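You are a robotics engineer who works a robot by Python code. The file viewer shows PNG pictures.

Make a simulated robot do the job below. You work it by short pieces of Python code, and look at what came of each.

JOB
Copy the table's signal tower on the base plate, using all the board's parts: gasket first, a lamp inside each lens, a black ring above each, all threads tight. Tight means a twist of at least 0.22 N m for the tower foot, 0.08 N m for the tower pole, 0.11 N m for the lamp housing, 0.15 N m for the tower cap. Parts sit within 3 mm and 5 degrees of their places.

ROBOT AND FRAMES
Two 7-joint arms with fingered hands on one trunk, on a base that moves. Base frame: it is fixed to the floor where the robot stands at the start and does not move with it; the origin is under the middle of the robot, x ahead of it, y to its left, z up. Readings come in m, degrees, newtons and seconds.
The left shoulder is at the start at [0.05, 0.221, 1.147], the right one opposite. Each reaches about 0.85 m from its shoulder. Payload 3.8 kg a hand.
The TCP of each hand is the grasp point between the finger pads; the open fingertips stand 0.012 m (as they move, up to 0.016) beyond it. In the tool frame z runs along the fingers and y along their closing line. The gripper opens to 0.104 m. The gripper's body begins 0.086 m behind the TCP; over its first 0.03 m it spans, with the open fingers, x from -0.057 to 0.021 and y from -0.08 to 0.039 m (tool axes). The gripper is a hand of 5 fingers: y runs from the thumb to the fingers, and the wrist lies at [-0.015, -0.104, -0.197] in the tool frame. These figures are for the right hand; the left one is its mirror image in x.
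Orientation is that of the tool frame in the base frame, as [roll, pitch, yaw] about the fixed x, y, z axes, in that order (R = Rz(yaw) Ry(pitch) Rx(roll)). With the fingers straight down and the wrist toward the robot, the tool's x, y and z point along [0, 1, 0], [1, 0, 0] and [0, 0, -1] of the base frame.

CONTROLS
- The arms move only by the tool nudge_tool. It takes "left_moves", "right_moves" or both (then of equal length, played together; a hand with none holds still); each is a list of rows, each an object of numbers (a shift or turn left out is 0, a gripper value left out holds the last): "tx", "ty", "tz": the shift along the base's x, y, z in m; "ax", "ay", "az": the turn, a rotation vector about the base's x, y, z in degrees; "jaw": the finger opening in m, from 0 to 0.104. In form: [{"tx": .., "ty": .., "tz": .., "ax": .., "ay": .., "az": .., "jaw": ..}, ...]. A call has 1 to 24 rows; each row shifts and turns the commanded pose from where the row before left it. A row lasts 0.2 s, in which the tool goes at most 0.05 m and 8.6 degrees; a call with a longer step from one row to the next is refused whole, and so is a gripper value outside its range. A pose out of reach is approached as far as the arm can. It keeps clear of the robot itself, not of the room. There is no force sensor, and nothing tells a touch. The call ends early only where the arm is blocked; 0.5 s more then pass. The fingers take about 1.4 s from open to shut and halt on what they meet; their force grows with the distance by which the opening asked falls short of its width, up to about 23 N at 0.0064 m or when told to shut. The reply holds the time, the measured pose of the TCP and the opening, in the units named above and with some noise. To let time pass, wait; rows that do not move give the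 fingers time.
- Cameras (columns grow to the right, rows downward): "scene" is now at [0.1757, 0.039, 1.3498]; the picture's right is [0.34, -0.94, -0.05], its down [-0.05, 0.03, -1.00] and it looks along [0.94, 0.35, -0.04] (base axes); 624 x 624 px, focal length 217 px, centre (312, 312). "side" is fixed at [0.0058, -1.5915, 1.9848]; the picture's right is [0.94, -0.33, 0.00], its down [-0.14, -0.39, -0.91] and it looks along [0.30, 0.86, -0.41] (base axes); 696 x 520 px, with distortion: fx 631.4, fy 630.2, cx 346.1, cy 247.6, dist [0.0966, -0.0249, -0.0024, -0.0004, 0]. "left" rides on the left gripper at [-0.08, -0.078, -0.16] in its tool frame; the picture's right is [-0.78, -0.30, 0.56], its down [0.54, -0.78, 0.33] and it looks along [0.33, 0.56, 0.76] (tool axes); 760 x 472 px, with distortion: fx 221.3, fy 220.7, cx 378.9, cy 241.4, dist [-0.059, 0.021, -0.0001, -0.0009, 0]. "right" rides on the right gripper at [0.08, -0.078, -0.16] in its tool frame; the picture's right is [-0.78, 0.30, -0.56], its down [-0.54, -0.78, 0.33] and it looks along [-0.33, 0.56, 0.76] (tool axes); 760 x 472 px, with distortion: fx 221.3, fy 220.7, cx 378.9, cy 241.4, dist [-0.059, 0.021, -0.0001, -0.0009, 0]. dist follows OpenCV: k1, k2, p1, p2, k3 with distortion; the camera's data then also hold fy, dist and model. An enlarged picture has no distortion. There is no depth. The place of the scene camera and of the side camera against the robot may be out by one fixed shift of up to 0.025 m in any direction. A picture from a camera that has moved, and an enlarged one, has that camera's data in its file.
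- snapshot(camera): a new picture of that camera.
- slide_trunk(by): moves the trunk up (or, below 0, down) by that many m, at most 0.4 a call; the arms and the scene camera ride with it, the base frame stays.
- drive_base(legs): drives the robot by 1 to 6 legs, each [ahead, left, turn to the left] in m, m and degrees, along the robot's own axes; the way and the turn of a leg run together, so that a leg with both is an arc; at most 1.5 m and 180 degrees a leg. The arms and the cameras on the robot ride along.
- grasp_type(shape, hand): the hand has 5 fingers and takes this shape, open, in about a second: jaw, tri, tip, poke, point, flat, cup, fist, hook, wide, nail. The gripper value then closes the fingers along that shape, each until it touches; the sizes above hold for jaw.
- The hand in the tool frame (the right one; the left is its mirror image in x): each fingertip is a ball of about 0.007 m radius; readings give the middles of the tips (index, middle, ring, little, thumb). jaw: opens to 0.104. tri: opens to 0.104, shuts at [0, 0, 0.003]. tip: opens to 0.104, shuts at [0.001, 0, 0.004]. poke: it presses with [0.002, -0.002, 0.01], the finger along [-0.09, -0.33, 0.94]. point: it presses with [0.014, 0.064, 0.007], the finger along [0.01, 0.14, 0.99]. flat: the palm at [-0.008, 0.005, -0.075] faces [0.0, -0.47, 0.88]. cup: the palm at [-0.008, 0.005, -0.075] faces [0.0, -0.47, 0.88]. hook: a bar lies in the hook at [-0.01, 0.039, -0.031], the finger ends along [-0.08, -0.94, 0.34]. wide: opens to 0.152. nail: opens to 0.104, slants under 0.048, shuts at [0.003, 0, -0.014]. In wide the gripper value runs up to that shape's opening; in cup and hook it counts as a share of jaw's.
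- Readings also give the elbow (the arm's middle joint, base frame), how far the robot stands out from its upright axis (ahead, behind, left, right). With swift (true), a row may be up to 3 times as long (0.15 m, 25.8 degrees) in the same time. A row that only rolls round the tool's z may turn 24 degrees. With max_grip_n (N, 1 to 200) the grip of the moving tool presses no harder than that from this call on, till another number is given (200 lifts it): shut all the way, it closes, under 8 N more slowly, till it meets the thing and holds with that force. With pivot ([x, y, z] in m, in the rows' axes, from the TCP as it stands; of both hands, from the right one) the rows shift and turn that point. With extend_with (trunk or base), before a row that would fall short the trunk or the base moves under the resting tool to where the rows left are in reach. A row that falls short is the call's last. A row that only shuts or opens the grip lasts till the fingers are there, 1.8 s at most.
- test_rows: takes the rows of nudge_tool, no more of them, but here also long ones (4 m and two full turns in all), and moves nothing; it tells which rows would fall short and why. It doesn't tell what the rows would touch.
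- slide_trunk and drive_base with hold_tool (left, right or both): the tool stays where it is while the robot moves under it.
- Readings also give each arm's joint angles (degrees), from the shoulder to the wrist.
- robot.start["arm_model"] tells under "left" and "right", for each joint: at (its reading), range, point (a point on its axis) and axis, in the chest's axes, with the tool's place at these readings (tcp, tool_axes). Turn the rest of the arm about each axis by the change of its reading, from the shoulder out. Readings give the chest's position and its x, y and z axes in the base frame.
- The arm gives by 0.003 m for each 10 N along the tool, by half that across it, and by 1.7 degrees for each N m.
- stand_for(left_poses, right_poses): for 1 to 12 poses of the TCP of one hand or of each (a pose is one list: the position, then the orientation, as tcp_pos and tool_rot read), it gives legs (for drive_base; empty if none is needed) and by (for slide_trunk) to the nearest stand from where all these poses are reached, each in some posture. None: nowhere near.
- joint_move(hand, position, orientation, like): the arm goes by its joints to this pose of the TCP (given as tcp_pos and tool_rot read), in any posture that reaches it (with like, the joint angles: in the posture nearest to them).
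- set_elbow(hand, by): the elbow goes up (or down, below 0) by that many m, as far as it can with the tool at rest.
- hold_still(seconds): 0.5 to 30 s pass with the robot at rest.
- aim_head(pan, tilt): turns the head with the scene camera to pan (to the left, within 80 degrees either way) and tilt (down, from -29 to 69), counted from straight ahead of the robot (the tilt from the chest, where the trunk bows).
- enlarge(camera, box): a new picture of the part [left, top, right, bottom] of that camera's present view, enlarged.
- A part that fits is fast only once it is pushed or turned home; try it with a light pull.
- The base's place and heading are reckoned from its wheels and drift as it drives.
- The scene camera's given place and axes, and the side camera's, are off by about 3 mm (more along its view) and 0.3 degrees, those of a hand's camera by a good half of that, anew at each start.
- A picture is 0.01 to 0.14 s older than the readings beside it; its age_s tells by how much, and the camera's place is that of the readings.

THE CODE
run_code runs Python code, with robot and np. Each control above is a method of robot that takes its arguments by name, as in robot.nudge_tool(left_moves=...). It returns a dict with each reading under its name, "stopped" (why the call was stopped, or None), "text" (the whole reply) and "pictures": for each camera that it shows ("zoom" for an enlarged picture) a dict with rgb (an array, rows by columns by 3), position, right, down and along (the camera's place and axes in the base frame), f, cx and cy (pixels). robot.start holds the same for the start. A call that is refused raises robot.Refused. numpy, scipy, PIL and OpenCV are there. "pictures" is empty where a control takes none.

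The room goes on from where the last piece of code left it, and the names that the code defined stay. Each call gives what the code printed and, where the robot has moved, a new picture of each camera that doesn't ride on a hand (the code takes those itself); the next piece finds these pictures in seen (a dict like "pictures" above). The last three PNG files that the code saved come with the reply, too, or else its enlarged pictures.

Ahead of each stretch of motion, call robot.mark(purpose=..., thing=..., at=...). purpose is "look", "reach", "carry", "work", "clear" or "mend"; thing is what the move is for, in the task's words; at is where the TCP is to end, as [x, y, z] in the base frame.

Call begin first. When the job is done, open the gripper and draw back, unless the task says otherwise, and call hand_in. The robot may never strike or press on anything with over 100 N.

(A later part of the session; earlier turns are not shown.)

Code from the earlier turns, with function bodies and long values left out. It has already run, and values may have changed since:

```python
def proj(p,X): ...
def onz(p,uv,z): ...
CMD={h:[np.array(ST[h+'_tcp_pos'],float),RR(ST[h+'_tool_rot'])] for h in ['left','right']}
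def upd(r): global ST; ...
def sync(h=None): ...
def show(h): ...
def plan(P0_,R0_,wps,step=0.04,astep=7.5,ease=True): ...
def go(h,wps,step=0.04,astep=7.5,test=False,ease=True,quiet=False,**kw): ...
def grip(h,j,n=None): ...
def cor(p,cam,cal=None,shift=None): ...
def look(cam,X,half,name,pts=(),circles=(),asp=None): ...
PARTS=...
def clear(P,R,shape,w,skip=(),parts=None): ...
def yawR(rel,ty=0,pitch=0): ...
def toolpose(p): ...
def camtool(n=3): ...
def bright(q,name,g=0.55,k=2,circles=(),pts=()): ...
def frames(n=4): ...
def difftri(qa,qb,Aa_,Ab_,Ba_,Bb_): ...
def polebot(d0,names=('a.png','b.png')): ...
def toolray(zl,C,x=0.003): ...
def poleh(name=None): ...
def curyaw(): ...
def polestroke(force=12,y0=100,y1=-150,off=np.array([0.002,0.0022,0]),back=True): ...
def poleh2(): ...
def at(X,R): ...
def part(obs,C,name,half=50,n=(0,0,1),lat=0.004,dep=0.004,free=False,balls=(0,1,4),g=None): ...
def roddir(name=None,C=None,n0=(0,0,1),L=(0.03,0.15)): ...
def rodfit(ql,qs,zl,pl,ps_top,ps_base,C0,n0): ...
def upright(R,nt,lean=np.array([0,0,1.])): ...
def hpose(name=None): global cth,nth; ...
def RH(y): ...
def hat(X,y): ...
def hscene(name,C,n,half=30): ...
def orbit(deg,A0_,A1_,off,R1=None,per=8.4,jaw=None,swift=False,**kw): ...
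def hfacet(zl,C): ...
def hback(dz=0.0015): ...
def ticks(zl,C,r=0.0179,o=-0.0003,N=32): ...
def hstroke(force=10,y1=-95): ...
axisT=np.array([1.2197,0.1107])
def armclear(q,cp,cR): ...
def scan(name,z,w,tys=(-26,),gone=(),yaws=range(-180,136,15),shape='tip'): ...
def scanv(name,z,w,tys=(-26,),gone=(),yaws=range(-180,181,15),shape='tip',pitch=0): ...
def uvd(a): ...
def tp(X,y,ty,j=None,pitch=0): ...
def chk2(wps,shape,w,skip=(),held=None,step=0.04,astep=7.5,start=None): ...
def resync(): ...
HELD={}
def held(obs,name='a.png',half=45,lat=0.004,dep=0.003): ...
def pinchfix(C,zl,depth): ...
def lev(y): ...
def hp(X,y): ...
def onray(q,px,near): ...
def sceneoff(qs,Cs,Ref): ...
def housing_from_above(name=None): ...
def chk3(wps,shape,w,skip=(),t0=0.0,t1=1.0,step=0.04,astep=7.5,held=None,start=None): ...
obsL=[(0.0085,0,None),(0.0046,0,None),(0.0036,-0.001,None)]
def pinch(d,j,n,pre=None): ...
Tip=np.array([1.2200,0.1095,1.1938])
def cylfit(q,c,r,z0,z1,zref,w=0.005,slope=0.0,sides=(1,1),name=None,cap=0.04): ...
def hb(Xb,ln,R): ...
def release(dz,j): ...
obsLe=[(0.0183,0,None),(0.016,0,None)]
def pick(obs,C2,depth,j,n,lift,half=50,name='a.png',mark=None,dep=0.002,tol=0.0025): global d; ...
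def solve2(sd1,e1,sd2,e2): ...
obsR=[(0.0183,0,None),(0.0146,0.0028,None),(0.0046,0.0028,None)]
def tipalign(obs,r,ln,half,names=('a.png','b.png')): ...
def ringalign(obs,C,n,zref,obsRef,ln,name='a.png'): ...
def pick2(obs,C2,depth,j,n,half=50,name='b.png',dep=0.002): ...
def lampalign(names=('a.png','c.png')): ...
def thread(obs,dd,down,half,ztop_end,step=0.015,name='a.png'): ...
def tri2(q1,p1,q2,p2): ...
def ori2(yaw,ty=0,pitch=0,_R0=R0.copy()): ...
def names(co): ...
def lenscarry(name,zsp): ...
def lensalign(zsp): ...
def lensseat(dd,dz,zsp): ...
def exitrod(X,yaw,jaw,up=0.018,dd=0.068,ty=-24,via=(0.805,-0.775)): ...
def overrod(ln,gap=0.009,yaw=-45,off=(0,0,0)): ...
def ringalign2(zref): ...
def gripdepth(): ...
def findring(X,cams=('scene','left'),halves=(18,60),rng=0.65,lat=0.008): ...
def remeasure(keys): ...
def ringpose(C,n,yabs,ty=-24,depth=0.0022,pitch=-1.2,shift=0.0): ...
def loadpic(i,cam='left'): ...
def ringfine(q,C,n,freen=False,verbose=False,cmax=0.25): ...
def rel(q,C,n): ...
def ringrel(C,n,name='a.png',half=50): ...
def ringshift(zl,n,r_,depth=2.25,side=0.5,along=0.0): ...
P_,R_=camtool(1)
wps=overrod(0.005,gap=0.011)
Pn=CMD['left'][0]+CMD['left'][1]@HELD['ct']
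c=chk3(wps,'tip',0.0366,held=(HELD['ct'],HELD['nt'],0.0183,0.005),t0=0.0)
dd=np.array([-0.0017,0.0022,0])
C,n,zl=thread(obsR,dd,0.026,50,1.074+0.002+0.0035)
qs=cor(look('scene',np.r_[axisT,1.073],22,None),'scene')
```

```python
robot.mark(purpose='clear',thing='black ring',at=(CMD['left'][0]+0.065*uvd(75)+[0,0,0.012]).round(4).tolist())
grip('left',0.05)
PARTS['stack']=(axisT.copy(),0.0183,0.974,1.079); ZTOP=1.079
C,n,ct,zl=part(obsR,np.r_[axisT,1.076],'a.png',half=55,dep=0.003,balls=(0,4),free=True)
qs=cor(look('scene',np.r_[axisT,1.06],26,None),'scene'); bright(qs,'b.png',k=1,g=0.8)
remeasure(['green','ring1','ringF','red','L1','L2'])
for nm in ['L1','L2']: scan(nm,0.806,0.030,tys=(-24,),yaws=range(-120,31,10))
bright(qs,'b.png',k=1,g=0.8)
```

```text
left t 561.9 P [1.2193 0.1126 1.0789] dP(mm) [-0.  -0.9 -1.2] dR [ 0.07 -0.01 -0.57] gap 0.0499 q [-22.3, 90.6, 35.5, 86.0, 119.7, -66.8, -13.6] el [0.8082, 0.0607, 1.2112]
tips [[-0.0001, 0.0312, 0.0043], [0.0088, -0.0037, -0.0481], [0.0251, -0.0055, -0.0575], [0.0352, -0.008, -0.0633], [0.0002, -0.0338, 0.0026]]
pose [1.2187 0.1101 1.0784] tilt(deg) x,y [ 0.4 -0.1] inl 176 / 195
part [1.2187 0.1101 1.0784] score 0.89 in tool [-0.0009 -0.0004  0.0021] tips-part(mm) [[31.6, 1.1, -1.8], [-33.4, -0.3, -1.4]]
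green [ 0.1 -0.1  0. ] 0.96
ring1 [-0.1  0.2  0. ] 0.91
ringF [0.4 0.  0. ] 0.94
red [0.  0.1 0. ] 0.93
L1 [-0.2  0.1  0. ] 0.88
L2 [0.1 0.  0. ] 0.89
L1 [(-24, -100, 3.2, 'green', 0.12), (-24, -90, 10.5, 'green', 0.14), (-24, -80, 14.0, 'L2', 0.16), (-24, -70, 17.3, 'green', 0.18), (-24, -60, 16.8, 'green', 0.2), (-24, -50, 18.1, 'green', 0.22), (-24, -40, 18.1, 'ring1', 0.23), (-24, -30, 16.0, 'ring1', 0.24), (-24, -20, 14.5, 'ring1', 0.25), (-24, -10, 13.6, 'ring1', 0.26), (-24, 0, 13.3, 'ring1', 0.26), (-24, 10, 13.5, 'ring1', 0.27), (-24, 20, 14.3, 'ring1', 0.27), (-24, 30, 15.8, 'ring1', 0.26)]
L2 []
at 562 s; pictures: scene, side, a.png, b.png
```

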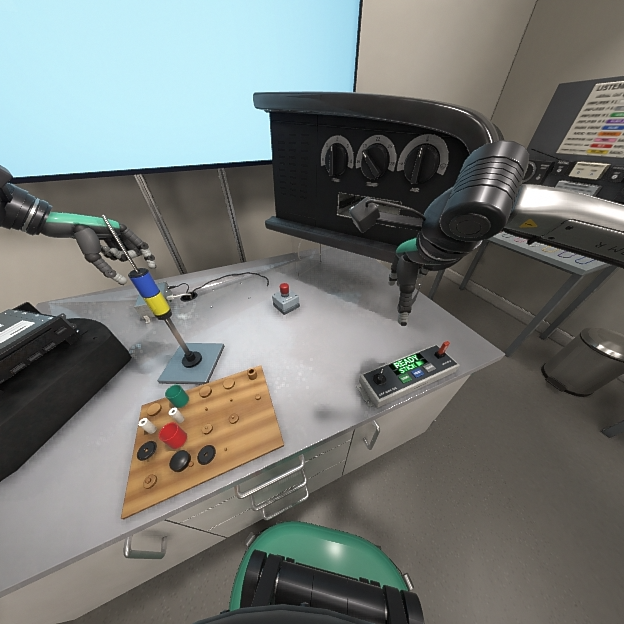

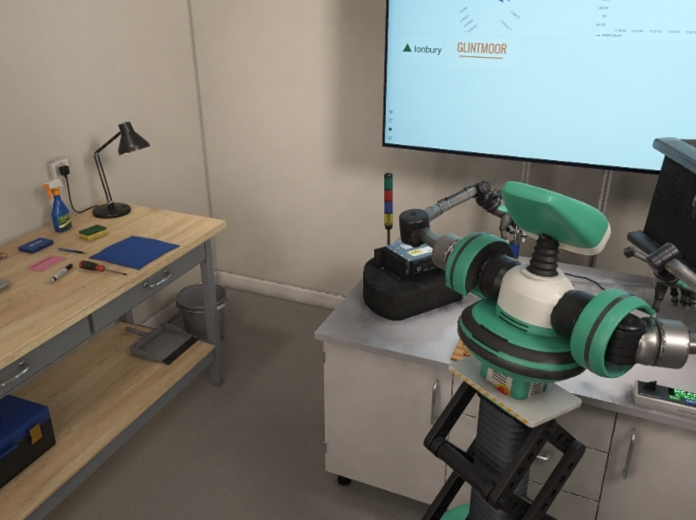

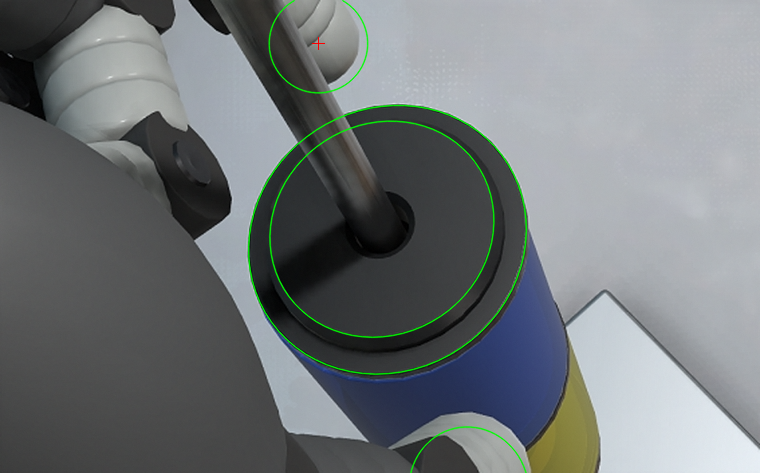

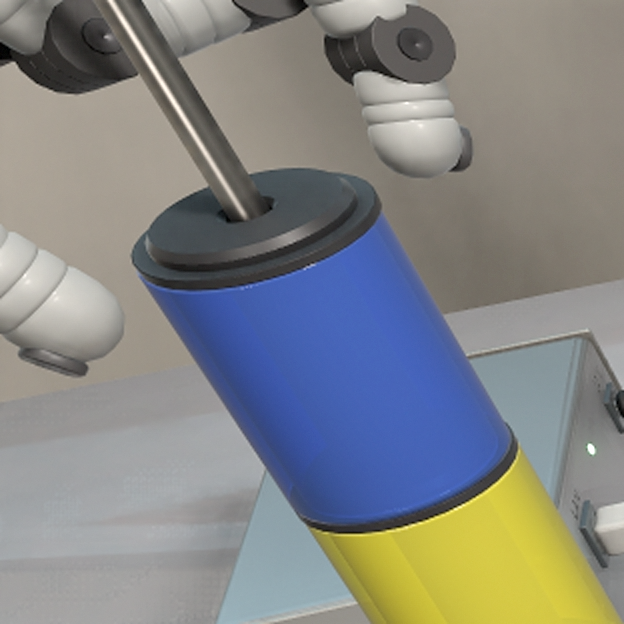

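```python
def carry(wps,pre=(0.003,0.006,0.010)):
    P_,R_=CMD['left']; rows=[dict(tz=z) for z in pre]; r2,poses=plan(P_+[0,0,sum(pre)],R_,wps,0.04,7.5,True); rows+=r2
    t=robot.test_rows(left_moves=rows)['text'].split('\n')[0]
    if 'every row' not in t: raise RuntimeError(t)
    r=upd(robot.nudge_tool(left_moves=rows))
    if r.get('stopped'): sync('left'); print(r['text']); raise RuntimeError('stopped')
    CMD['left']=list(poses[-1]); show('left')
def exitleft(X,yaw,jaw,up=0.018,ty=-24):
    P_=CMD['left'][0].copy(); R_=CMD['left'][1]; E=P_+0.068*uvd(78)+[0,0,0.002]
    M=0.5*(E+X+[0,0,0.07]); M[0]=min(M[0],1.115)
    return [(P_+[-0.004,0.02,0.004],R_),(E,yawR(-45,-24)),(M,yawR(0.5*(yaw-45),-24),jaw),tp(X+[0,0.005,0.07],yaw,ty,jaw),tp(X+[0,0,up],yaw,ty,jaw)]
L=np.r_[PARTS['L1'][0],0.815]
wps=exitleft(L,-45,0.030)
c=chk3(wps,'tip',0.05,t0=0.05); print(c); assert c[0][0]>5.5
robot.mark(purpose='reach',thing='lamp',at=tp(L-[0,0,0.009],-45,-24)[0].round(4).tolist())
go('left',wps)
C,n,ct,zl=part(obsL,L,'a.png',half=40,dep=0.002,balls=(0,4))
C2=onz(zl,proj(zl,C),0.815); d=pinchfix(C,zl,0.009); print(d); assert np.linalg.norm(d[:2])<0.005
C,n,zl=pick2(obsL,C2,0.009,0.007,7,half=40)
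PARTS['L1peg']=(PARTS.pop('L1')[0],0.003,0.772,0.783)
robot.mark(purpose='carry',thing='lamp',at=[1.22,0.112,1.115])
resync()
wps=overrod(0.043)
c=chk3(wps,'tip',0.017,held=(HELD['ct'],HELD['nt'],0.0085,0.043),t0=0.1,skip=('L1peg',)); print(c); assert c[0][0]>7
carry(wps)
dd,ln,Cl=lampalign()
```

```text
[(6.8, 'stack', 0, 0.1), (9.1, 'trod', 19, 0.06), (21.6, 'green', 0, 0.86), (22.3, 'L1', 7, 0.86), (31.7, 'L2', 0, 0.86), (43.8, 'thous', 0, 0.43)]
left t 564.6 P [1.0382 0.0436 0.8372] dP(mm) [-0.4  0.6  1. ] dR [ 0.11 -0.18 -0.42] gap 0.0295 q [-39.9, 38.3, 44.6, 108.0, 93.4, -69.6, -31.8] el [0.6716, -0.0724, 1.0314]
part [1.0387 0.0408 0.8138] score 0.93 in tool [0.0086 0.     0.021 ] tips-part(mm) [[21.6, 0.2, 18.7], [-23.1, -1.1, 19.8]]
[ 0.0007  0.0007 -0.0285]
left t 565.5 P [1.0388 0.043  0.807 ] dP(mm) [-0.5 -0.7 -0.7] dR [ 0.11 -0.18 -0.52] gap 0.0295 q [-38.5, 38.5, 40.3, 104.2, 93.1, -66.8, -35.1] el [0.6757, -0.0721, 1.0308]
part [1.0384 0.0405 0.8145] score 0.9 in tool [-0.0039 -0.0017 -0.0055] tips-part(mm) [[23.5, 0.8, -10.7], [-21.3, -0.5, -9.6]]
fix [-0.0011  0.0001  0.0009]
left t 567.2 P [1.0371 0.0434 0.8087] dP(mm) [-1.2 -0.4  0.2] dR [ 0.1  -0.09 -0.46] gap 0.0166 q [-38.8, 38.3, 40.6, 104.5, 93.1, -66.8, -35.0] el [0.6757, -0.0718, 1.0299]
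tips [-0.0012, 0.0129, 0.0026] [-0.0004, -0.0137, 0.0031]
pose [1.0391 0.041  0.8151] tilt(deg) x,y [-1.1 -0.4] inl 208 / 212
part [1.0391 0.041  0.8151] score 0.92 in tool [-0.0039 -0.0007 -0.0051] tips-part(mm) [[13.7, -0.2, -8.1], [-12.9, -0.7, -8.9]]
mid [ 0.3712 -0.4372 -8.511 ]
[(11.1, 'held-trod', -1, 0.89), (23.0, 'held-ring1', -1, 0.1), (27.3, 'green', 2, 0.1), (28.5, 'held-bdisc', -1, 0.1), (32.9, 'ring1', 7, 0.1), (33.9, 'L2', 0, 0.1)]
left t 571.4 P [1.22   0.1103 1.2393] dP(mm) [-0.6 -0.6 -0.2] dR [ 0.06  0.18 -0.73] gap 0.0147 q [-38.1, 104.5, 68.3, 69.1, 123.0, -86.8, -6.0] el [0.8583, 0.0602, 1.2679]
pose [1.2203 0.1082 1.2451] tilt(deg) x,y [-0.8 -0.3] inl 210 / 215
part [1.2203 0.1082 1.2451] score 0.91 in tool [-0.003  -0.0007 -0.0047] tips-part(mm) [[12.7, -0.8, -8.1], [-13.0, -0.2, -8.1]]
axis in tool 24.9 -2.0
left need -1.32 scores 0.53 0.98 lean 0.008 0.003
scene need -1.45 scores 0.52 0.97 lean -0.008 -0.012
shift [-1.0784  1.1928  0.    ] lean [-0.7217 -0.5529  0.    ] gap 8.050790725804946
at 571 s; pictures: scene, side, b.png, a.png, c.png
```

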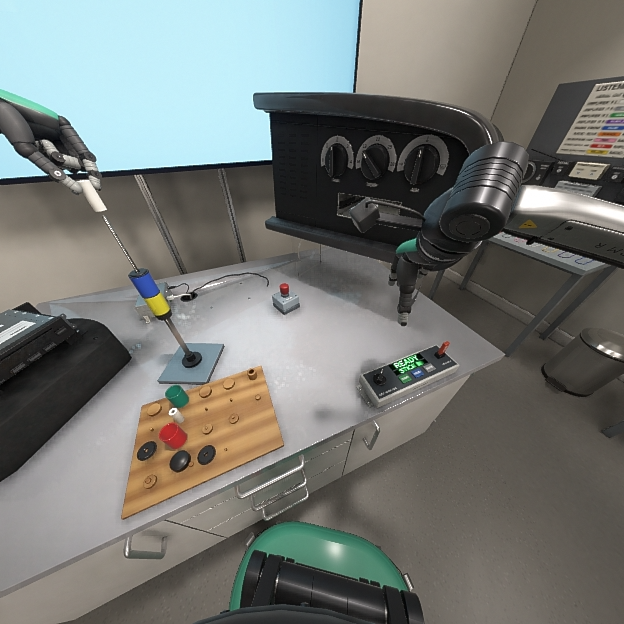

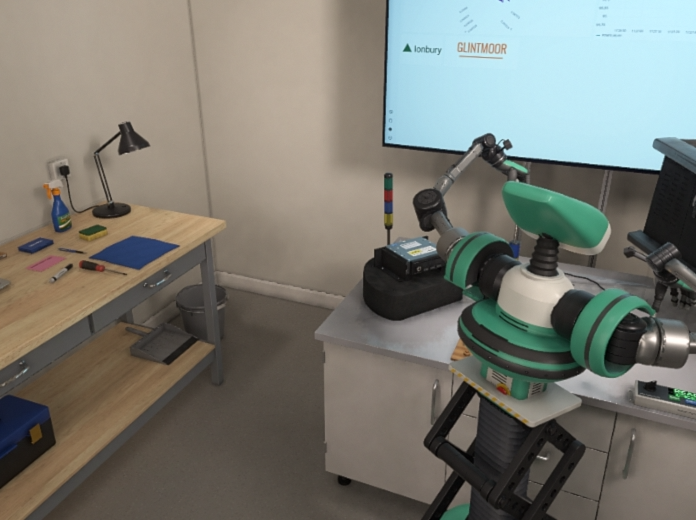

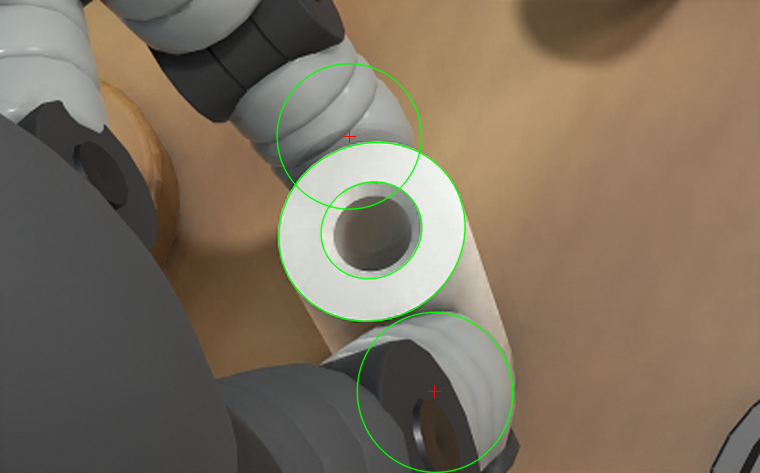

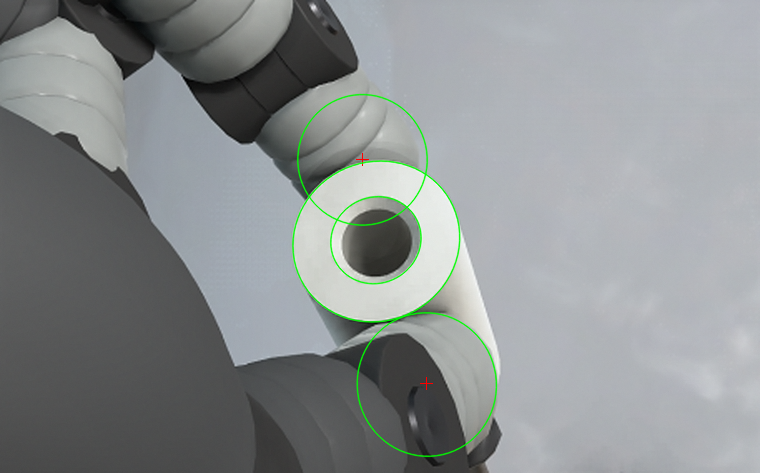

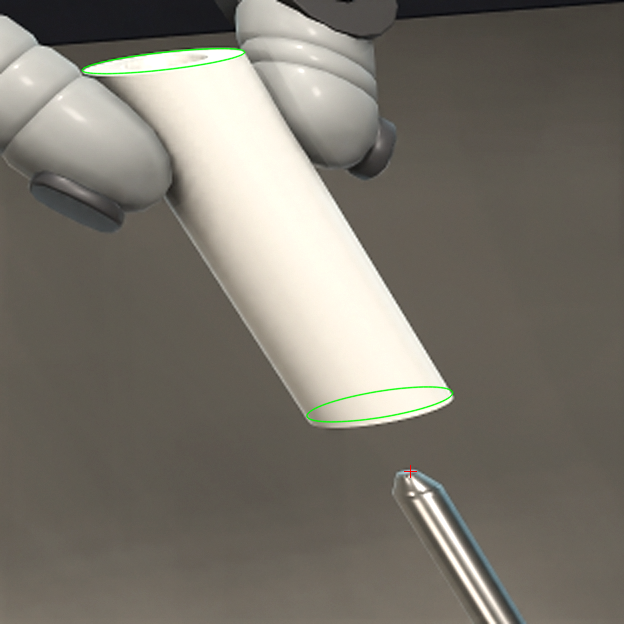

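```python
C,n,zl=thread(obsL,dd+[0,0.0002,0],0.030,45,ZTOP+0.043+0.001)
qs=cor(look('scene',np.r_[axisT,1.096],26,None),'scene'); bright(qs,'b.png',k=1,g=1.0)
Y=np.r_[PARTS['red'][0],0.821]
for y in range(-90,-20,10): print(y,clear(*tp(Y-[0,0,0.010],y,-24),'tip',0.05,skip=('red',)))
```

```text
left t 573.0 P [1.2181 0.1129 1.2101] dP(mm) [-1.4  0.6  0.6] dR [ 0.07 -0.09 -0.51] gap 0.0121 q [-39.1, 101.1, 66.7, 72.9, 122.4, -83.7, -6.9] el [0.848, 0.0624, 1.2547]
pose [1.2185 0.1114 1.2138] tilt(deg) x,y [ 0.5 -0.3] inl 209 / 213
part [1.2185 0.1114 1.2138] score 0.91 in tool [-0.0032 -0.0001 -0.0044] tips-part(mm) [[12.7, -1.3, -8.5], [-12.9, -1.2, -8.0]]
axis in tool 24.9 -0.6
slip mm 0.7 turn 1.4
left t 574.9 P [1.218  0.1143 1.1189] dP(mm) [-1.5  2.   0.2] dR [-0.04  0.08 -0.39] gap 0.0121 q [-43.3, 94.1, 60.6, 81.0, 122.0, -73.5, -11.1] el [0.8234, 0.0653, 1.223]
pose [1.2188 0.1113 1.1237] tilt(deg) x,y [0.1 0.3] inl 179 / 194
part [1.2188 0.1113 1.1237] score 0.85 in tool [-0.0031 -0.0001 -0.0044] tips-part(mm) [[12.7, -1.3, -8.4], [-13.0, -1.3, -7.9]]
axis in tool 24.2 -0.9
-90 [(11.8, 'L2', 14), (17.0, 'ring1', 7), (20.8, 'green', 15)]
-80 [(8.7, 'L2', 14), (16.4, 'green', 16), (17.2, 'ring1', 7)]
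-70 [(8.3, 'L2', 14), (14.3, 'green', 16), (18.0, 'ring1', 7)]
-60 [(8.3, 'L2', 14), (16.0, 'green', 16), (19.8, 'ring1', 7)]
-50 [(8.6, 'L2', 14), (21.2, 'green', 16), (22.6, 'ring1', 7)]
-40 [(7.1, 'L2', 2), (21.1, 'cap', 7), (26.2, 'ring1', 7)]
-30 [(3.0, 'L2', 2), (17.4, 'cap', 7), (30.4, 'ring1', 7)]
at 575 s; pictures: scene, side, a.png, b.png
```

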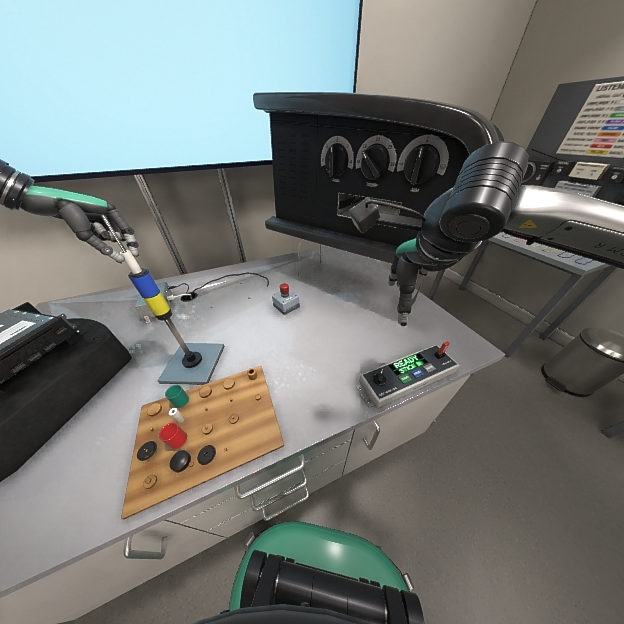

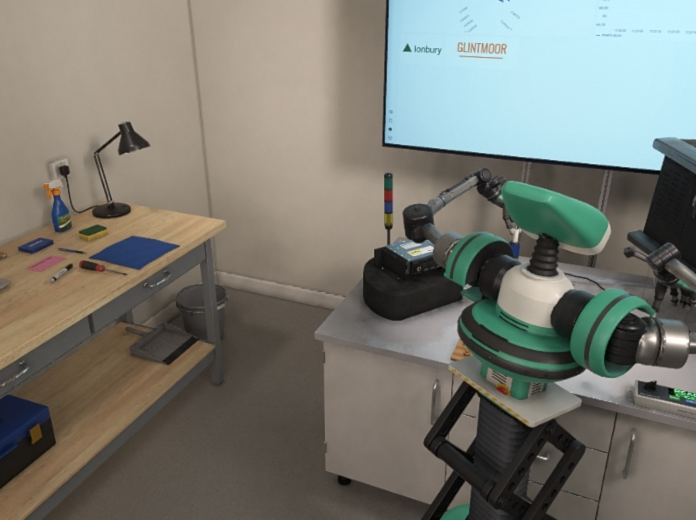

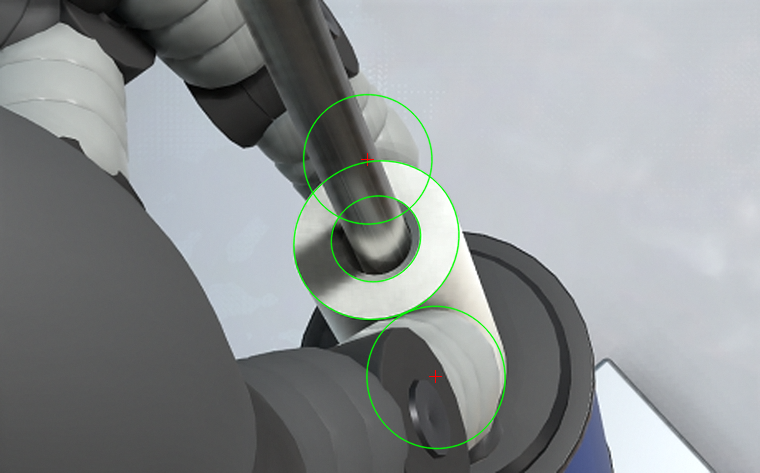

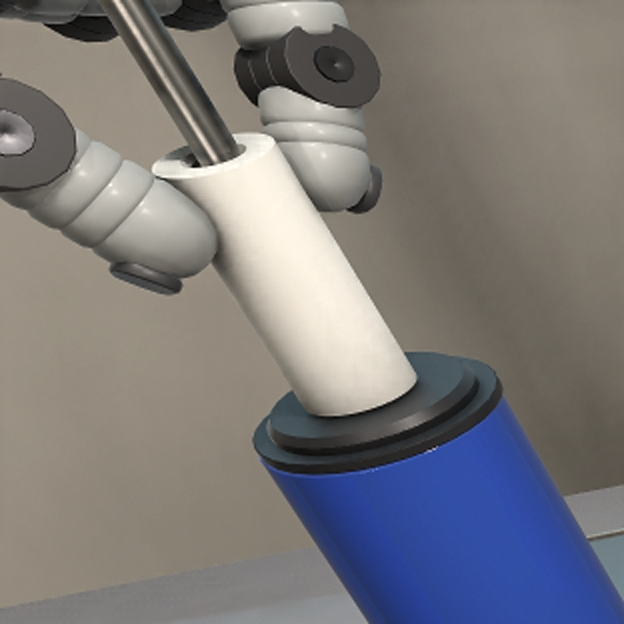

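```python
robot.mark(purpose='clear',thing='lamp',at=(CMD['left'][0]+0.065*uvd(75)+[0,0,0.004]).round(4).tolist())
grip('left',0.05)
PARTS['lampT']=(axisT.copy(),0.0085,1.079,1.122)
wps=exitleft(Y,-50,0.05)
c=chk3(wps,'tip',0.05,t0=0.05); print(c); assert c[0][0]>6
robot.mark(purpose='reach',thing='red lens',at=tp(Y-[0,0,0.010],-50,-24)[0].round(4).tolist())
go('left',wps)
C,n,ct,zl=part(obsLe,Y,'a.png',half=55,dep=0.002,balls=(0,4))
C2=onz(zl,proj(zl,C),0.821); d=pinchfix(C,zl,0.010); print(d); assert np.linalg.norm(d[:2])<0.005
C,n,zl=pick2(obsLe,C2,0.010,0.027,7,half=55)
resync()
wps=overrod(0.049,gap=0.010)
print(chk3(wps,'tip',0.0366,held=(HELD['ct'],HELD['nt'],0.0183,0.049),t0=0.0,skip=('red',)))
```

```text
left t 576.8 P [1.2179 0.1143 1.1192] dP(mm) [-1.6  2.   0.5] dR [-0.04 -0.01 -0.65] gap 0.0491 q [-43.3, 94.1, 60.6, 81.0, 122.0, -73.6, -11.0] el [0.8234, 0.0653, 1.223]
tips [[0.0, 0.0317, 0.0037], [0.0085, -0.0037, -0.0485], [0.0248, -0.0072, -0.0546], [0.0366, -0.008, -0.061], [0.0012, -0.033, 0.0035]]
[(7.3, 'stack', 2, 0.34), (8.9, 'trod', 19, 0.05), (13.3, 'lampT', 19, 0.05), (15.3, 'red', 7, 0.88), (28.3, 'L2', 0, 0.88), (40.1, 'green', 16, 0.88)]
left t 580.0 P [ 1.0484 -0.0288  0.8409] dP(mm) [-0.4  1.9 -1.3] dR [-0.01 -0.18 -0.42] gap 0.0491 q [-46.5, 38.3, 40.9, 120.1, 91.6, -63.9, -27.3] el [0.653, -0.0789, 1.0487]
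part [ 1.0476 -0.0333  0.8213] score 0.99 in tool [ 0.0055 -0.0005  0.0191] tips-part(mm) [[32.1, -0.3, 16.5], [-32.5, 4.0, 15.9]]
[ 0.0002 -0.0014 -0.0265]
left t 580.7 P [ 1.0478 -0.031   0.8144] dP(mm) [-1.2  1.1 -1.3] dR [-0.   -0.09 -0.36] gap 0.0491 q [-45.2, 37.6, 36.9, 117.4, 90.2, -61.6, -29.8] el [0.6578, -0.0789, 1.0404]
part [ 1.048  -0.0327  0.8211] score 0.96 in tool [-0.0023 -0.     -0.0055] tips-part(mm) [[31.6, -3.2, -9.3], [-33.0, 1.1, -9.7]]
fix [ 0.0008  0.0015 -0.0008]
left t 582.4 P [ 1.0491 -0.0295  0.8143] dP(mm) [-0.7  1.1 -0.6] dR [ 0.1  -0.1  -0.36] gap 0.0321 q [-44.8, 37.9, 36.8, 117.1, 90.2, -61.6, -29.8] el [0.6579, -0.081, 1.039]
tips [-0.0002, 0.022, 0.004] [0.0003, -0.024, 0.0032]
pose [ 1.047  -0.0326  0.8207] tilt(deg) x,y [-0.1  0.1] inl 140 / 142
part [ 1.047  -0.0326  0.8207] score 0.99 in tool [-0.004  -0.0014 -0.0051] tips-part(mm) [[23.4, -1.4, -9.8], [-22.5, 1.6, -9.4]]
mid [ 0.4391  0.0776 -9.6219]
[(8.8, 'L2', 14, 0.0), (12.1, 'held-trod', -1, 0.89), (14.4, 'held-cap', -1, 0.0), (19.7, 'held-L2', -1, 0.14), (19.7, 'held-ring1', -1, 0.0), (21.1, 'green', 16, 0.0)]
at 582 s; pictures: scene, side, a.png, b.png
```

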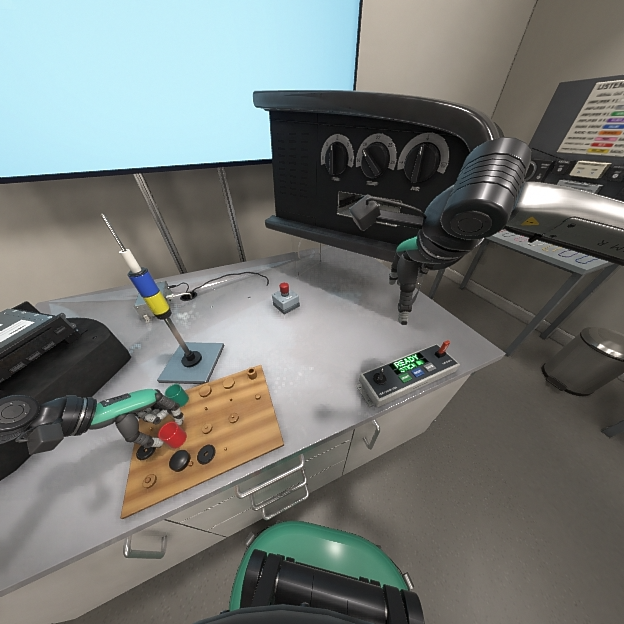

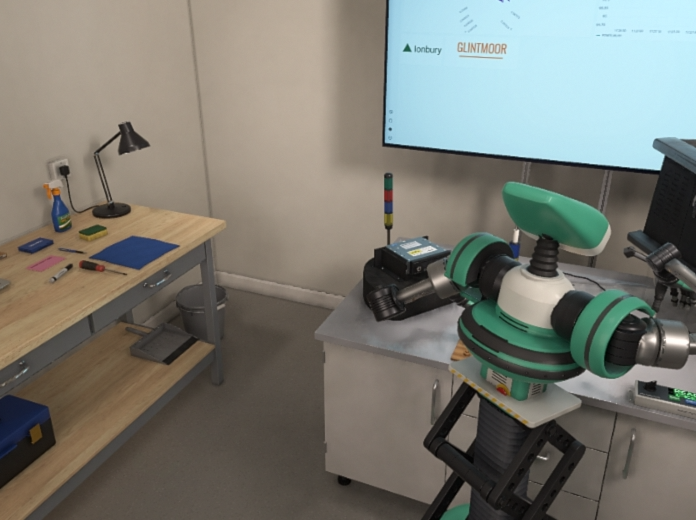

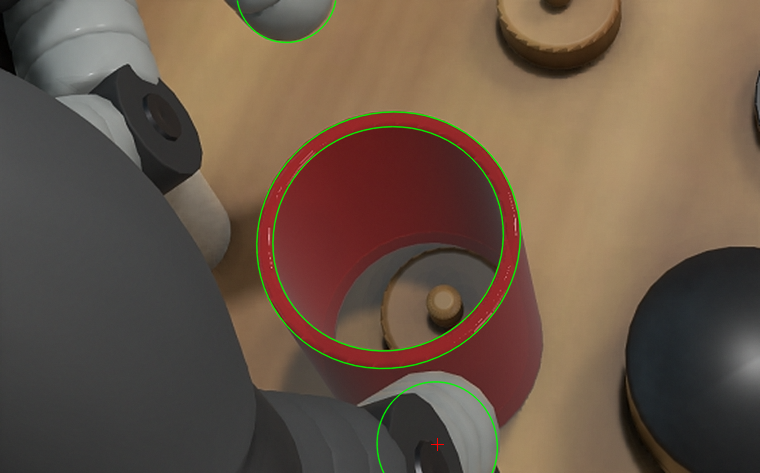

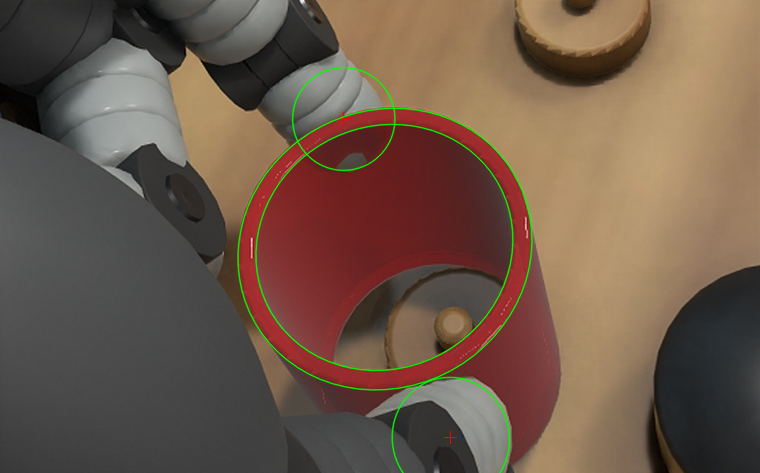

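```python
def lenscarry(name,zsp):
    robot.mark(purpose='carry',thing=name+' lens',at=[1.22,0.112,round(zsp+0.038,3)])
    carry(wps,pre=(0.005,0.010))
    C,n,zl=held(obsLe,None,half=55)
    off=(C-0.049*n-Tip); print('lower end',off*1000)
    assert np.linalg.norm(off[:2])<0.005 and off[2]>0.002
    go('left',[hp(np.r_[1.2194,0.1112,zsp+0.007+0.049],-45)],step=0.025)
    return lensalign(zsp)
PARTS['riser2']=(PARTS.pop('red')[0],0.012,0.772,0.785)
dd,dz=lenscarry('red',1.079)
```

```text
left t 586.4 P [1.2198 0.1125 1.2479] dP(mm) [-1.5  1.4  1.4] dR [-0.15  0.01 -0.96] gap 0.0321 q [-33.6, 105.2, 63.9, 68.2, 124.6, -86.5, -7.3] el [0.8549, 0.0568, 1.2728]
pose [1.2184 0.1093 1.2537] tilt(deg) x,y [ 0.1 -0.2] inl 138 / 144
part [1.2184 0.1093 1.2537] score 0.98 in tool [-0.0036 -0.0013 -0.0053] tips-part(mm) [[23.4, -0.0, -9.8], [-22.6, -0.6, -9.4]]
axis in tool 24.5 0.2
lower end [-1.687  -0.0483 10.8821]
left t 588.1 P [1.2195 0.111  1.1267] dP(mm) [-1.2 -1.4 -2. ] dR [ 0.08 -0.04 -0.58] gap 0.0321 q [-38.2, 94.1, 56.6, 81.3, 122.6, -73.3, -10.9] el [0.822, 0.0642, 1.2217]
pose [1.2195 0.11   1.134 ] tilt(deg) x,y [-0.3  0.1] inl 129 / 135
part [1.2195 0.11   1.134 ] score 0.93 in tool [-0.0035 -0.0013 -0.0052] tips-part(mm) [[23.3, 0.1, -9.6], [-22.7, -0.9, -9.4]]
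axis in tool 24.5 0.0
left rod score 0.95 need -0.82
lamp - lens [ -0.2482   0.6812 -10.0007]
scene below, held -0.15 0.5 -0.0 0.82 0.87
shift [-0.3849  0.7788  0.    ] down -6.400679206042259
at 588 s; pictures: scene, side, a.png, b.png
```

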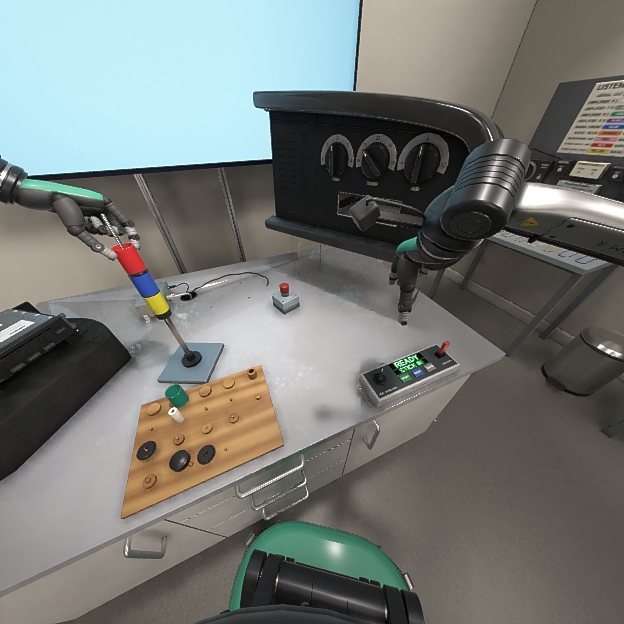

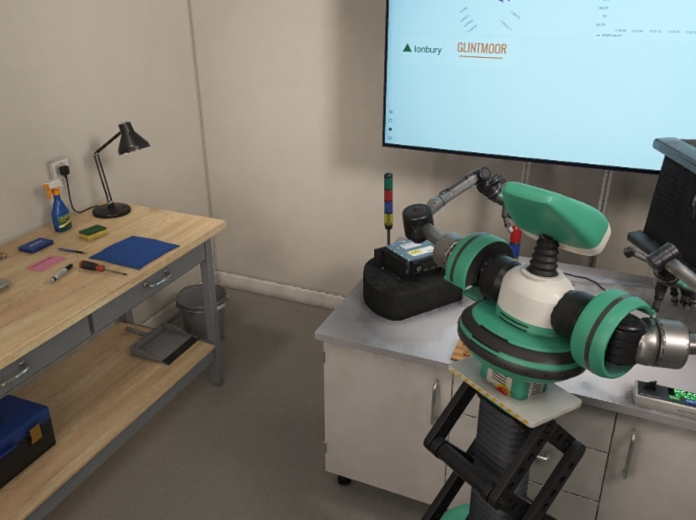

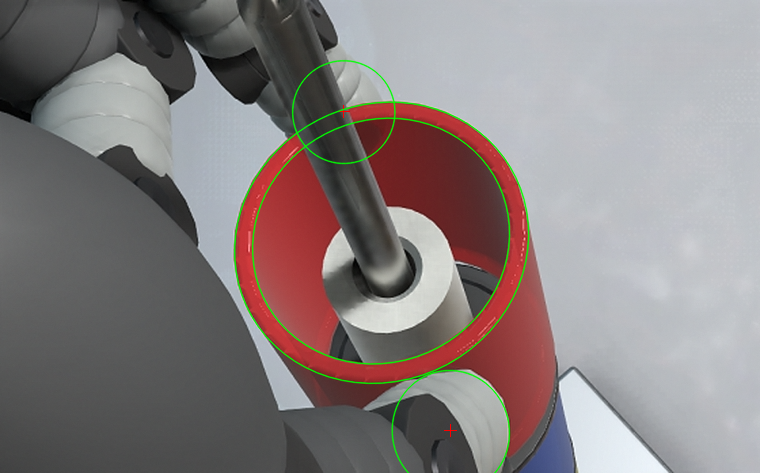

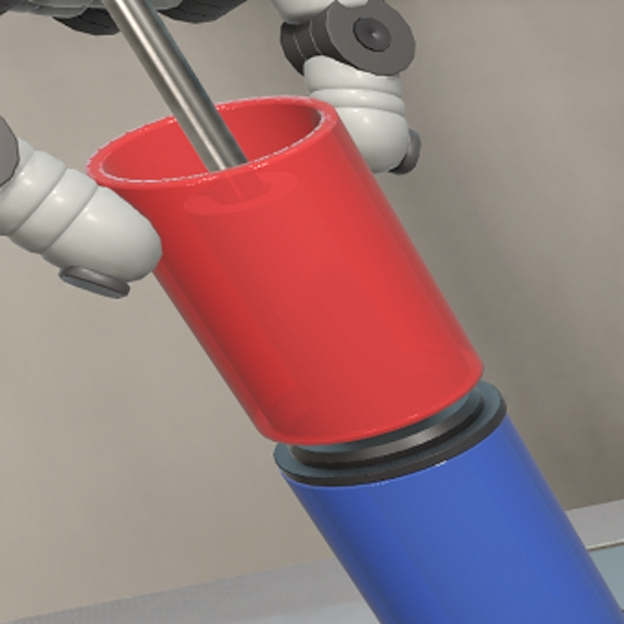

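```python
lensseat(dd,dz-0.0004,1.079)
scan('ring1',0.7822,0.046,tys=(-24,),yaws=range(-100,10,10))
```

```text
left t 589.3 P [1.2186 0.1126 1.1198] dP(mm) [-1.7 -0.6 -0.3] dR [-0.02 -0.04 -0.38] gap 0.0321 q [-38.6, 93.6, 56.1, 81.4, 122.8, -72.6, -11.7] el [0.8226, 0.0644, 1.2207]
pose [1.219  0.1108 1.1277] tilt(deg) x,y [-0.1 -0.1] inl 129 / 134
part [1.219  0.1108 1.1277] score 0.93 in tool [-0.0037 -0.0012 -0.0055] tips-part(mm) [[23.3, 0.1, -9.9], [-22.7, -0.8, -9.7]]
axis in tool 24.7 0.2
lamp - lens [ 0.0981 -0.1541 -3.5137]
ring1 [(-24, -100, 4.0, 'riser2', 0.14), (-24, -90, 4.6, 'riser2', 0.16), (-24, -80, 6.6, 'riser2', 0.19), (-24, -70, 9.2, 'riser2', 0.21), (-24, -60, 11.5, 'L1peg', 0.23), (-24, -50, 12.5, 'L1peg', 0.25), (-24, -40, 15.6, 'L1peg', 0.26), (-24, -30, 11.3, 'L1peg', 0.28), (-24, -20, 7.8, 'L1peg', 0.29), (-24, -10, 6.7, 'L1peg', 0.3), (-24, 0, 7.8, 'L1peg', 0.31)]
at 589 s; pictures: scene, side, a.png, b.png
```

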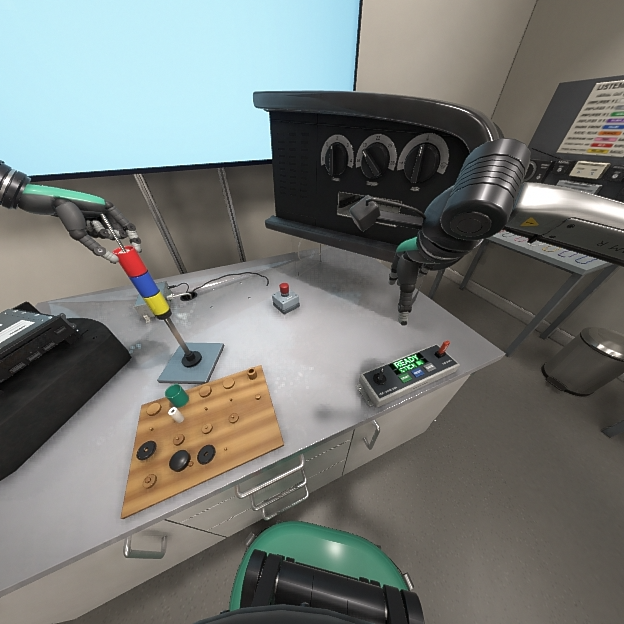

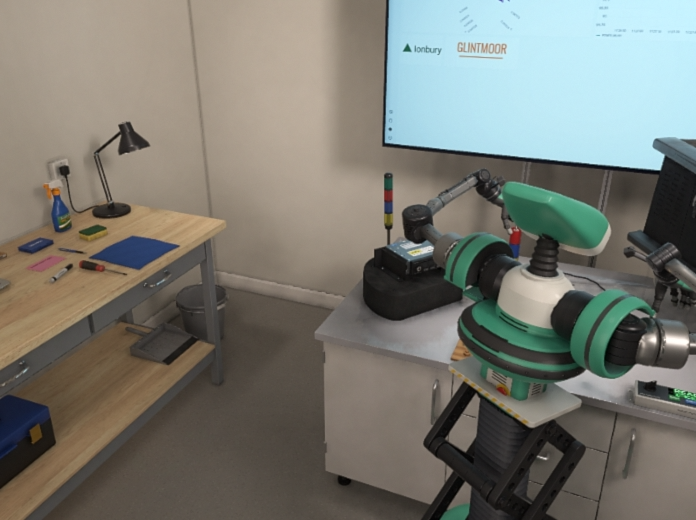

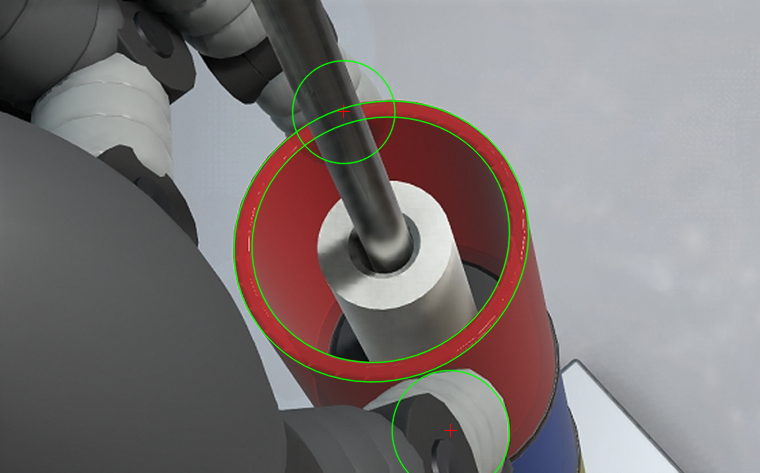

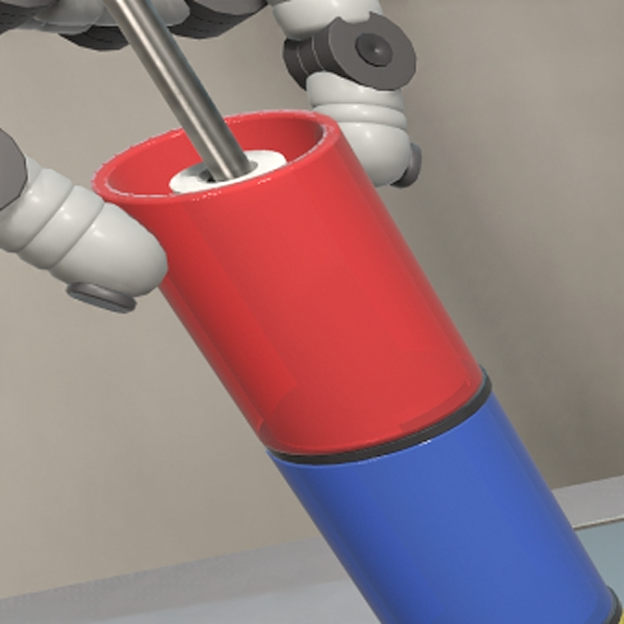

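```python
robot.mark(purpose='clear',thing='red lens',at=(CMD['left'][0]+0.065*uvd(75)+[0,0,0.004]).round(4).tolist())
grip('left',0.05)
PARTS.pop('lampT'); PARTS['stack']=(axisT.copy(),0.0183,0.974,1.127); ZTOP=1.127
C,n,ct,zl=part(obsLe,np.r_[axisT,1.126],'c.png',half=55,dep=0.003,balls=(0,4),free=True)
Rg=np.r_[PARTS['ring1'][0],0.7844]; up=np.array([0,0,1.])
Pt,Rtg=ringpose(Rg,up,47.7-43,pitch=-1.3)
wps=exitleft(Rg,-43,0.046); wps[1]=(wps[1][0]+[-0.002,0.008,0.003],wps[1][1]); wps[3]=(Pt+[0,0.005,0.07],Rtg,0.046); wps[4]=(Pt+[0,0,0.016],Rtg,0.046)
c=chk3(wps,'tip',0.05,t0=0.07); print(c); assert c[0][0]>3.5
robot.mark(purpose='reach',thing='black ring',at=Pt.round(4).tolist())
go('left',wps)
C,n,zl,ra,rb=ringrel(Rg,up)
e=ringshift(zl,up,rel(zl,C,up),depth=2.1,side=0.5,along=0.0); print(e); assert np.linalg.norm(e[:2])<0.005
P=CMD['left'][0].copy(); R1=CMD['left'][1]
go('left',[(P+[e[0],e[1],e[2]*0.5],R1),(P+e,R1)],step=0.008)
C,n,zl,ra,rb=ringrel(C,up)
print('upright',rel(zl,C,up))
```

```text
left t 591.0 P [1.2198 0.1143 1.1193] dP(mm) [-0.5  1.1 -0.8] dR [-0.02 -0.04 -0.48] gap 0.0492 q [-38.6, 93.6, 56.0, 81.4, 122.8, -72.5, -11.7] el [0.8226, 0.0644, 1.2207]
tips [[0.0008, 0.0305, 0.0031], [0.0095, -0.0047, -0.0475], [0.0254, -0.0068, -0.0566], [0.0359, -0.0076, -0.0628], [0.0003, -0.0324, 0.0032]]
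pose [1.2194 0.1114 1.1265] tilt(deg) x,y [-0.  -0.1] inl 127 / 133
part [1.2194 0.1114 1.1265] score 0.93 in tool [-0.004  -0.0009 -0.0061] tips-part(mm) [[31.4, 1.8, -10.2], [-31.4, -1.2, -10.4]]
[(7.1, 'stack', 7, 0.07), (9.8, 'ring1', 7, 0.88), (13.4, 'trod', 19, 0.07), (22.5, 'L2', 2, 0.88), (41.8, 'riser2', 0, 0.82), (46.0, 'L1peg', 0, 0.81)]
left t 594.3 P [1.0058 0.006  0.8004] dP(mm) [ 0.9 -0.  -1. ] dR [-0.11  0.01 -0.43] gap 0.0467 q [-45.7, 28.6, 43.6, 113.1, 91.2, -65.1, -36.5] el [0.6445, -0.1212, 1.0271]
pose [1.0044 0.0033 0.7837] tilt(deg) x,y [-0.1 -0. ] inl 198 / 213
part [1.0044 0.0033 0.7837] score 0.97 in tool [ 0.0066 -0.0025  0.016 ] tips-part(mm) [[32.7, 1.7, 13.3], [-28.4, -2.5, 14.3]]
depth, side, along: fit [-14.16  -0.88  -1.84] outline [-13.96  -0.84  -1.92] 112 0.25 nt.y 1.2 ty -24.2
[-0.0019  0.0012 -0.0163]
left t 595.5 P [1.0046 0.0066 0.7868] dP(mm) [ 1.6 -0.7  1.7] dR [ 0.19  0.03 -0.43] gap 0.0467 q [-44.7, 28.2, 42.0, 110.6, 90.9, -64.3, -38.8] el [0.6474, -0.1233, 1.0222]
pose [1.0052 0.0026 0.7838] tilt(deg) x,y [0.1 0. ] inl 204 / 214
part [1.0052 0.0026 0.7838] score 0.98 in tool [-0.0022  0.0001  0.0021] tips-part(mm) [[30.2, 3.8, -2.9], [-30.8, -0.4, -2.1]]
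depth, side, along: fit [2.17 1.4  0.84] outline [2.13 1.41 0.83] 93 0.25 nt.y 1.5 ty -24.1
upright [2.1666 1.3981 0.8361]
at 596 s; pictures: scene, side, c.png, a.png
```

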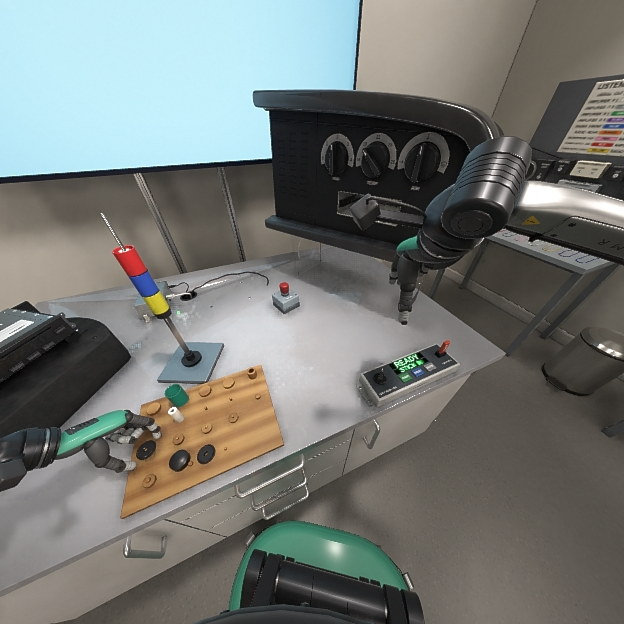

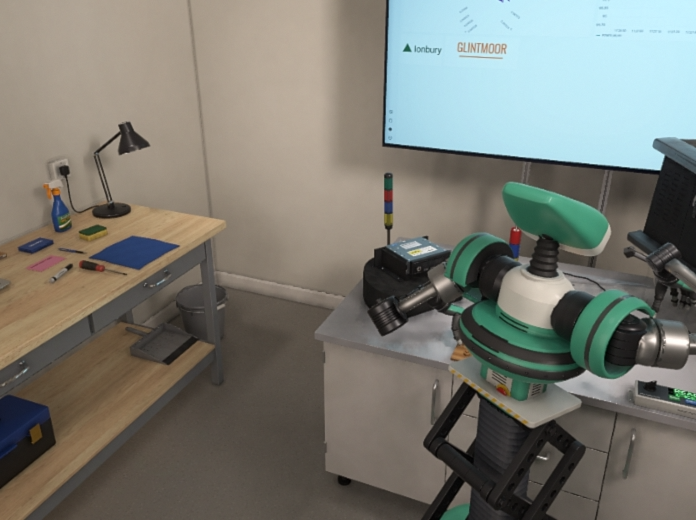

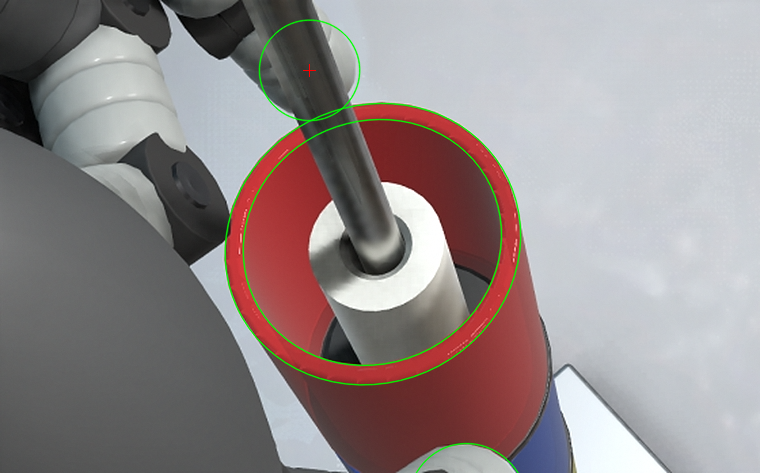

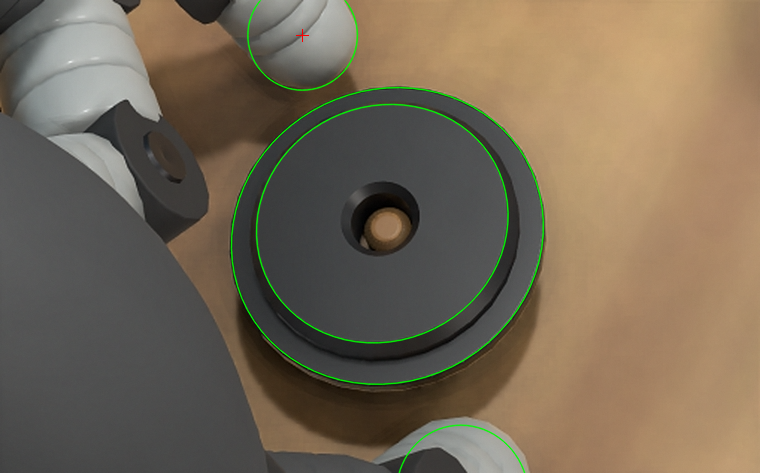

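```python
def sethold(zl,C,n): P_,R_=toolpose(zl); HELD['ct']=R_.T@(C-P_); HELD['nt']=R_.T@n
grip('left',0.028,5)
C,n,zl,ra,rb=ringrel(C,up,'b.png'); sethold(zl,C,n)
assert 1.8<0.5*(ra[0]+rb[0])<3.0 and n[2]>0.998
robot.mark(purpose='carry',thing='black ring',at=[1.22,0.112,1.131])
go('left',[(CMD['left'][0]+[0,0,0.016],CMD['left'][1])],step=0.006)
P_,R_=camtool(1)
C,n,zl,ra,rb=ringrel(P_+R_@HELD['ct'],R_@HELD['nt'],'a.png'); sethold(zl,C,n)
```

```text
left t 597.1 P [1.0047 0.0067 0.7866] dP(mm) [ 1.7 -0.6  1.5] dR [ 0.19  0.03 -0.43] gap 0.0328 q [-44.6, 28.3, 41.9, 110.5, 90.8, -64.3, -38.9] el [0.6474, -0.1233, 1.0222]
tips [[-0.0007, 0.0229, 0.0041], [0.0082, -0.0039, -0.0541], [0.0249, -0.0073, -0.0611], [0.0355, -0.0083, -0.0655], [0.0002, -0.0243, 0.003]]
pose [1.0043 0.0023 0.7841] tilt(deg) x,y [0.1 0.4] inl 192 / 212
part [1.0043 0.0023 0.7841] score 0.96 in tool [-0.0027 -0.0009  0.0018] tips-part(mm) [[23.8, 2.6, -2.4], [-23.4, 0.4, -2.9]]
depth, side, along: fit [ 2.66  1.73 -0.23] outline [ 2.63  1.7  -0.19] 99 0.65 nt.y 1.6 ty -23.7
left t 598.2 P [1.0029 0.0071 0.8001] dP(mm) [-0.1 -0.2 -1. ] dR [ 0.29  0.04 -0.43] gap 0.0319 q [-45.8, 28.3, 44.0, 112.8, 91.3, -65.4, -37.0] el [0.6429, -0.1232, 1.0262]
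pose [1.0029 0.0034 0.7998] tilt(deg) x,y [-0.  -0.9] inl 194 / 209
part [1.0029 0.0034 0.7998] score 0.96 in tool [-0.0025 -0.0005  0.0021] tips-part(mm) [[23.3, 2.5, -2.0], [-23.9, 0.3, -2.4]]
depth, side, along: fit [2.28 1.67 0.21] outline [2.24 1.69 0.2 ] 106 0.59 nt.y 1.2 ty -24.9
at 598 s; pictures: scene, side, b.png, a.png
```

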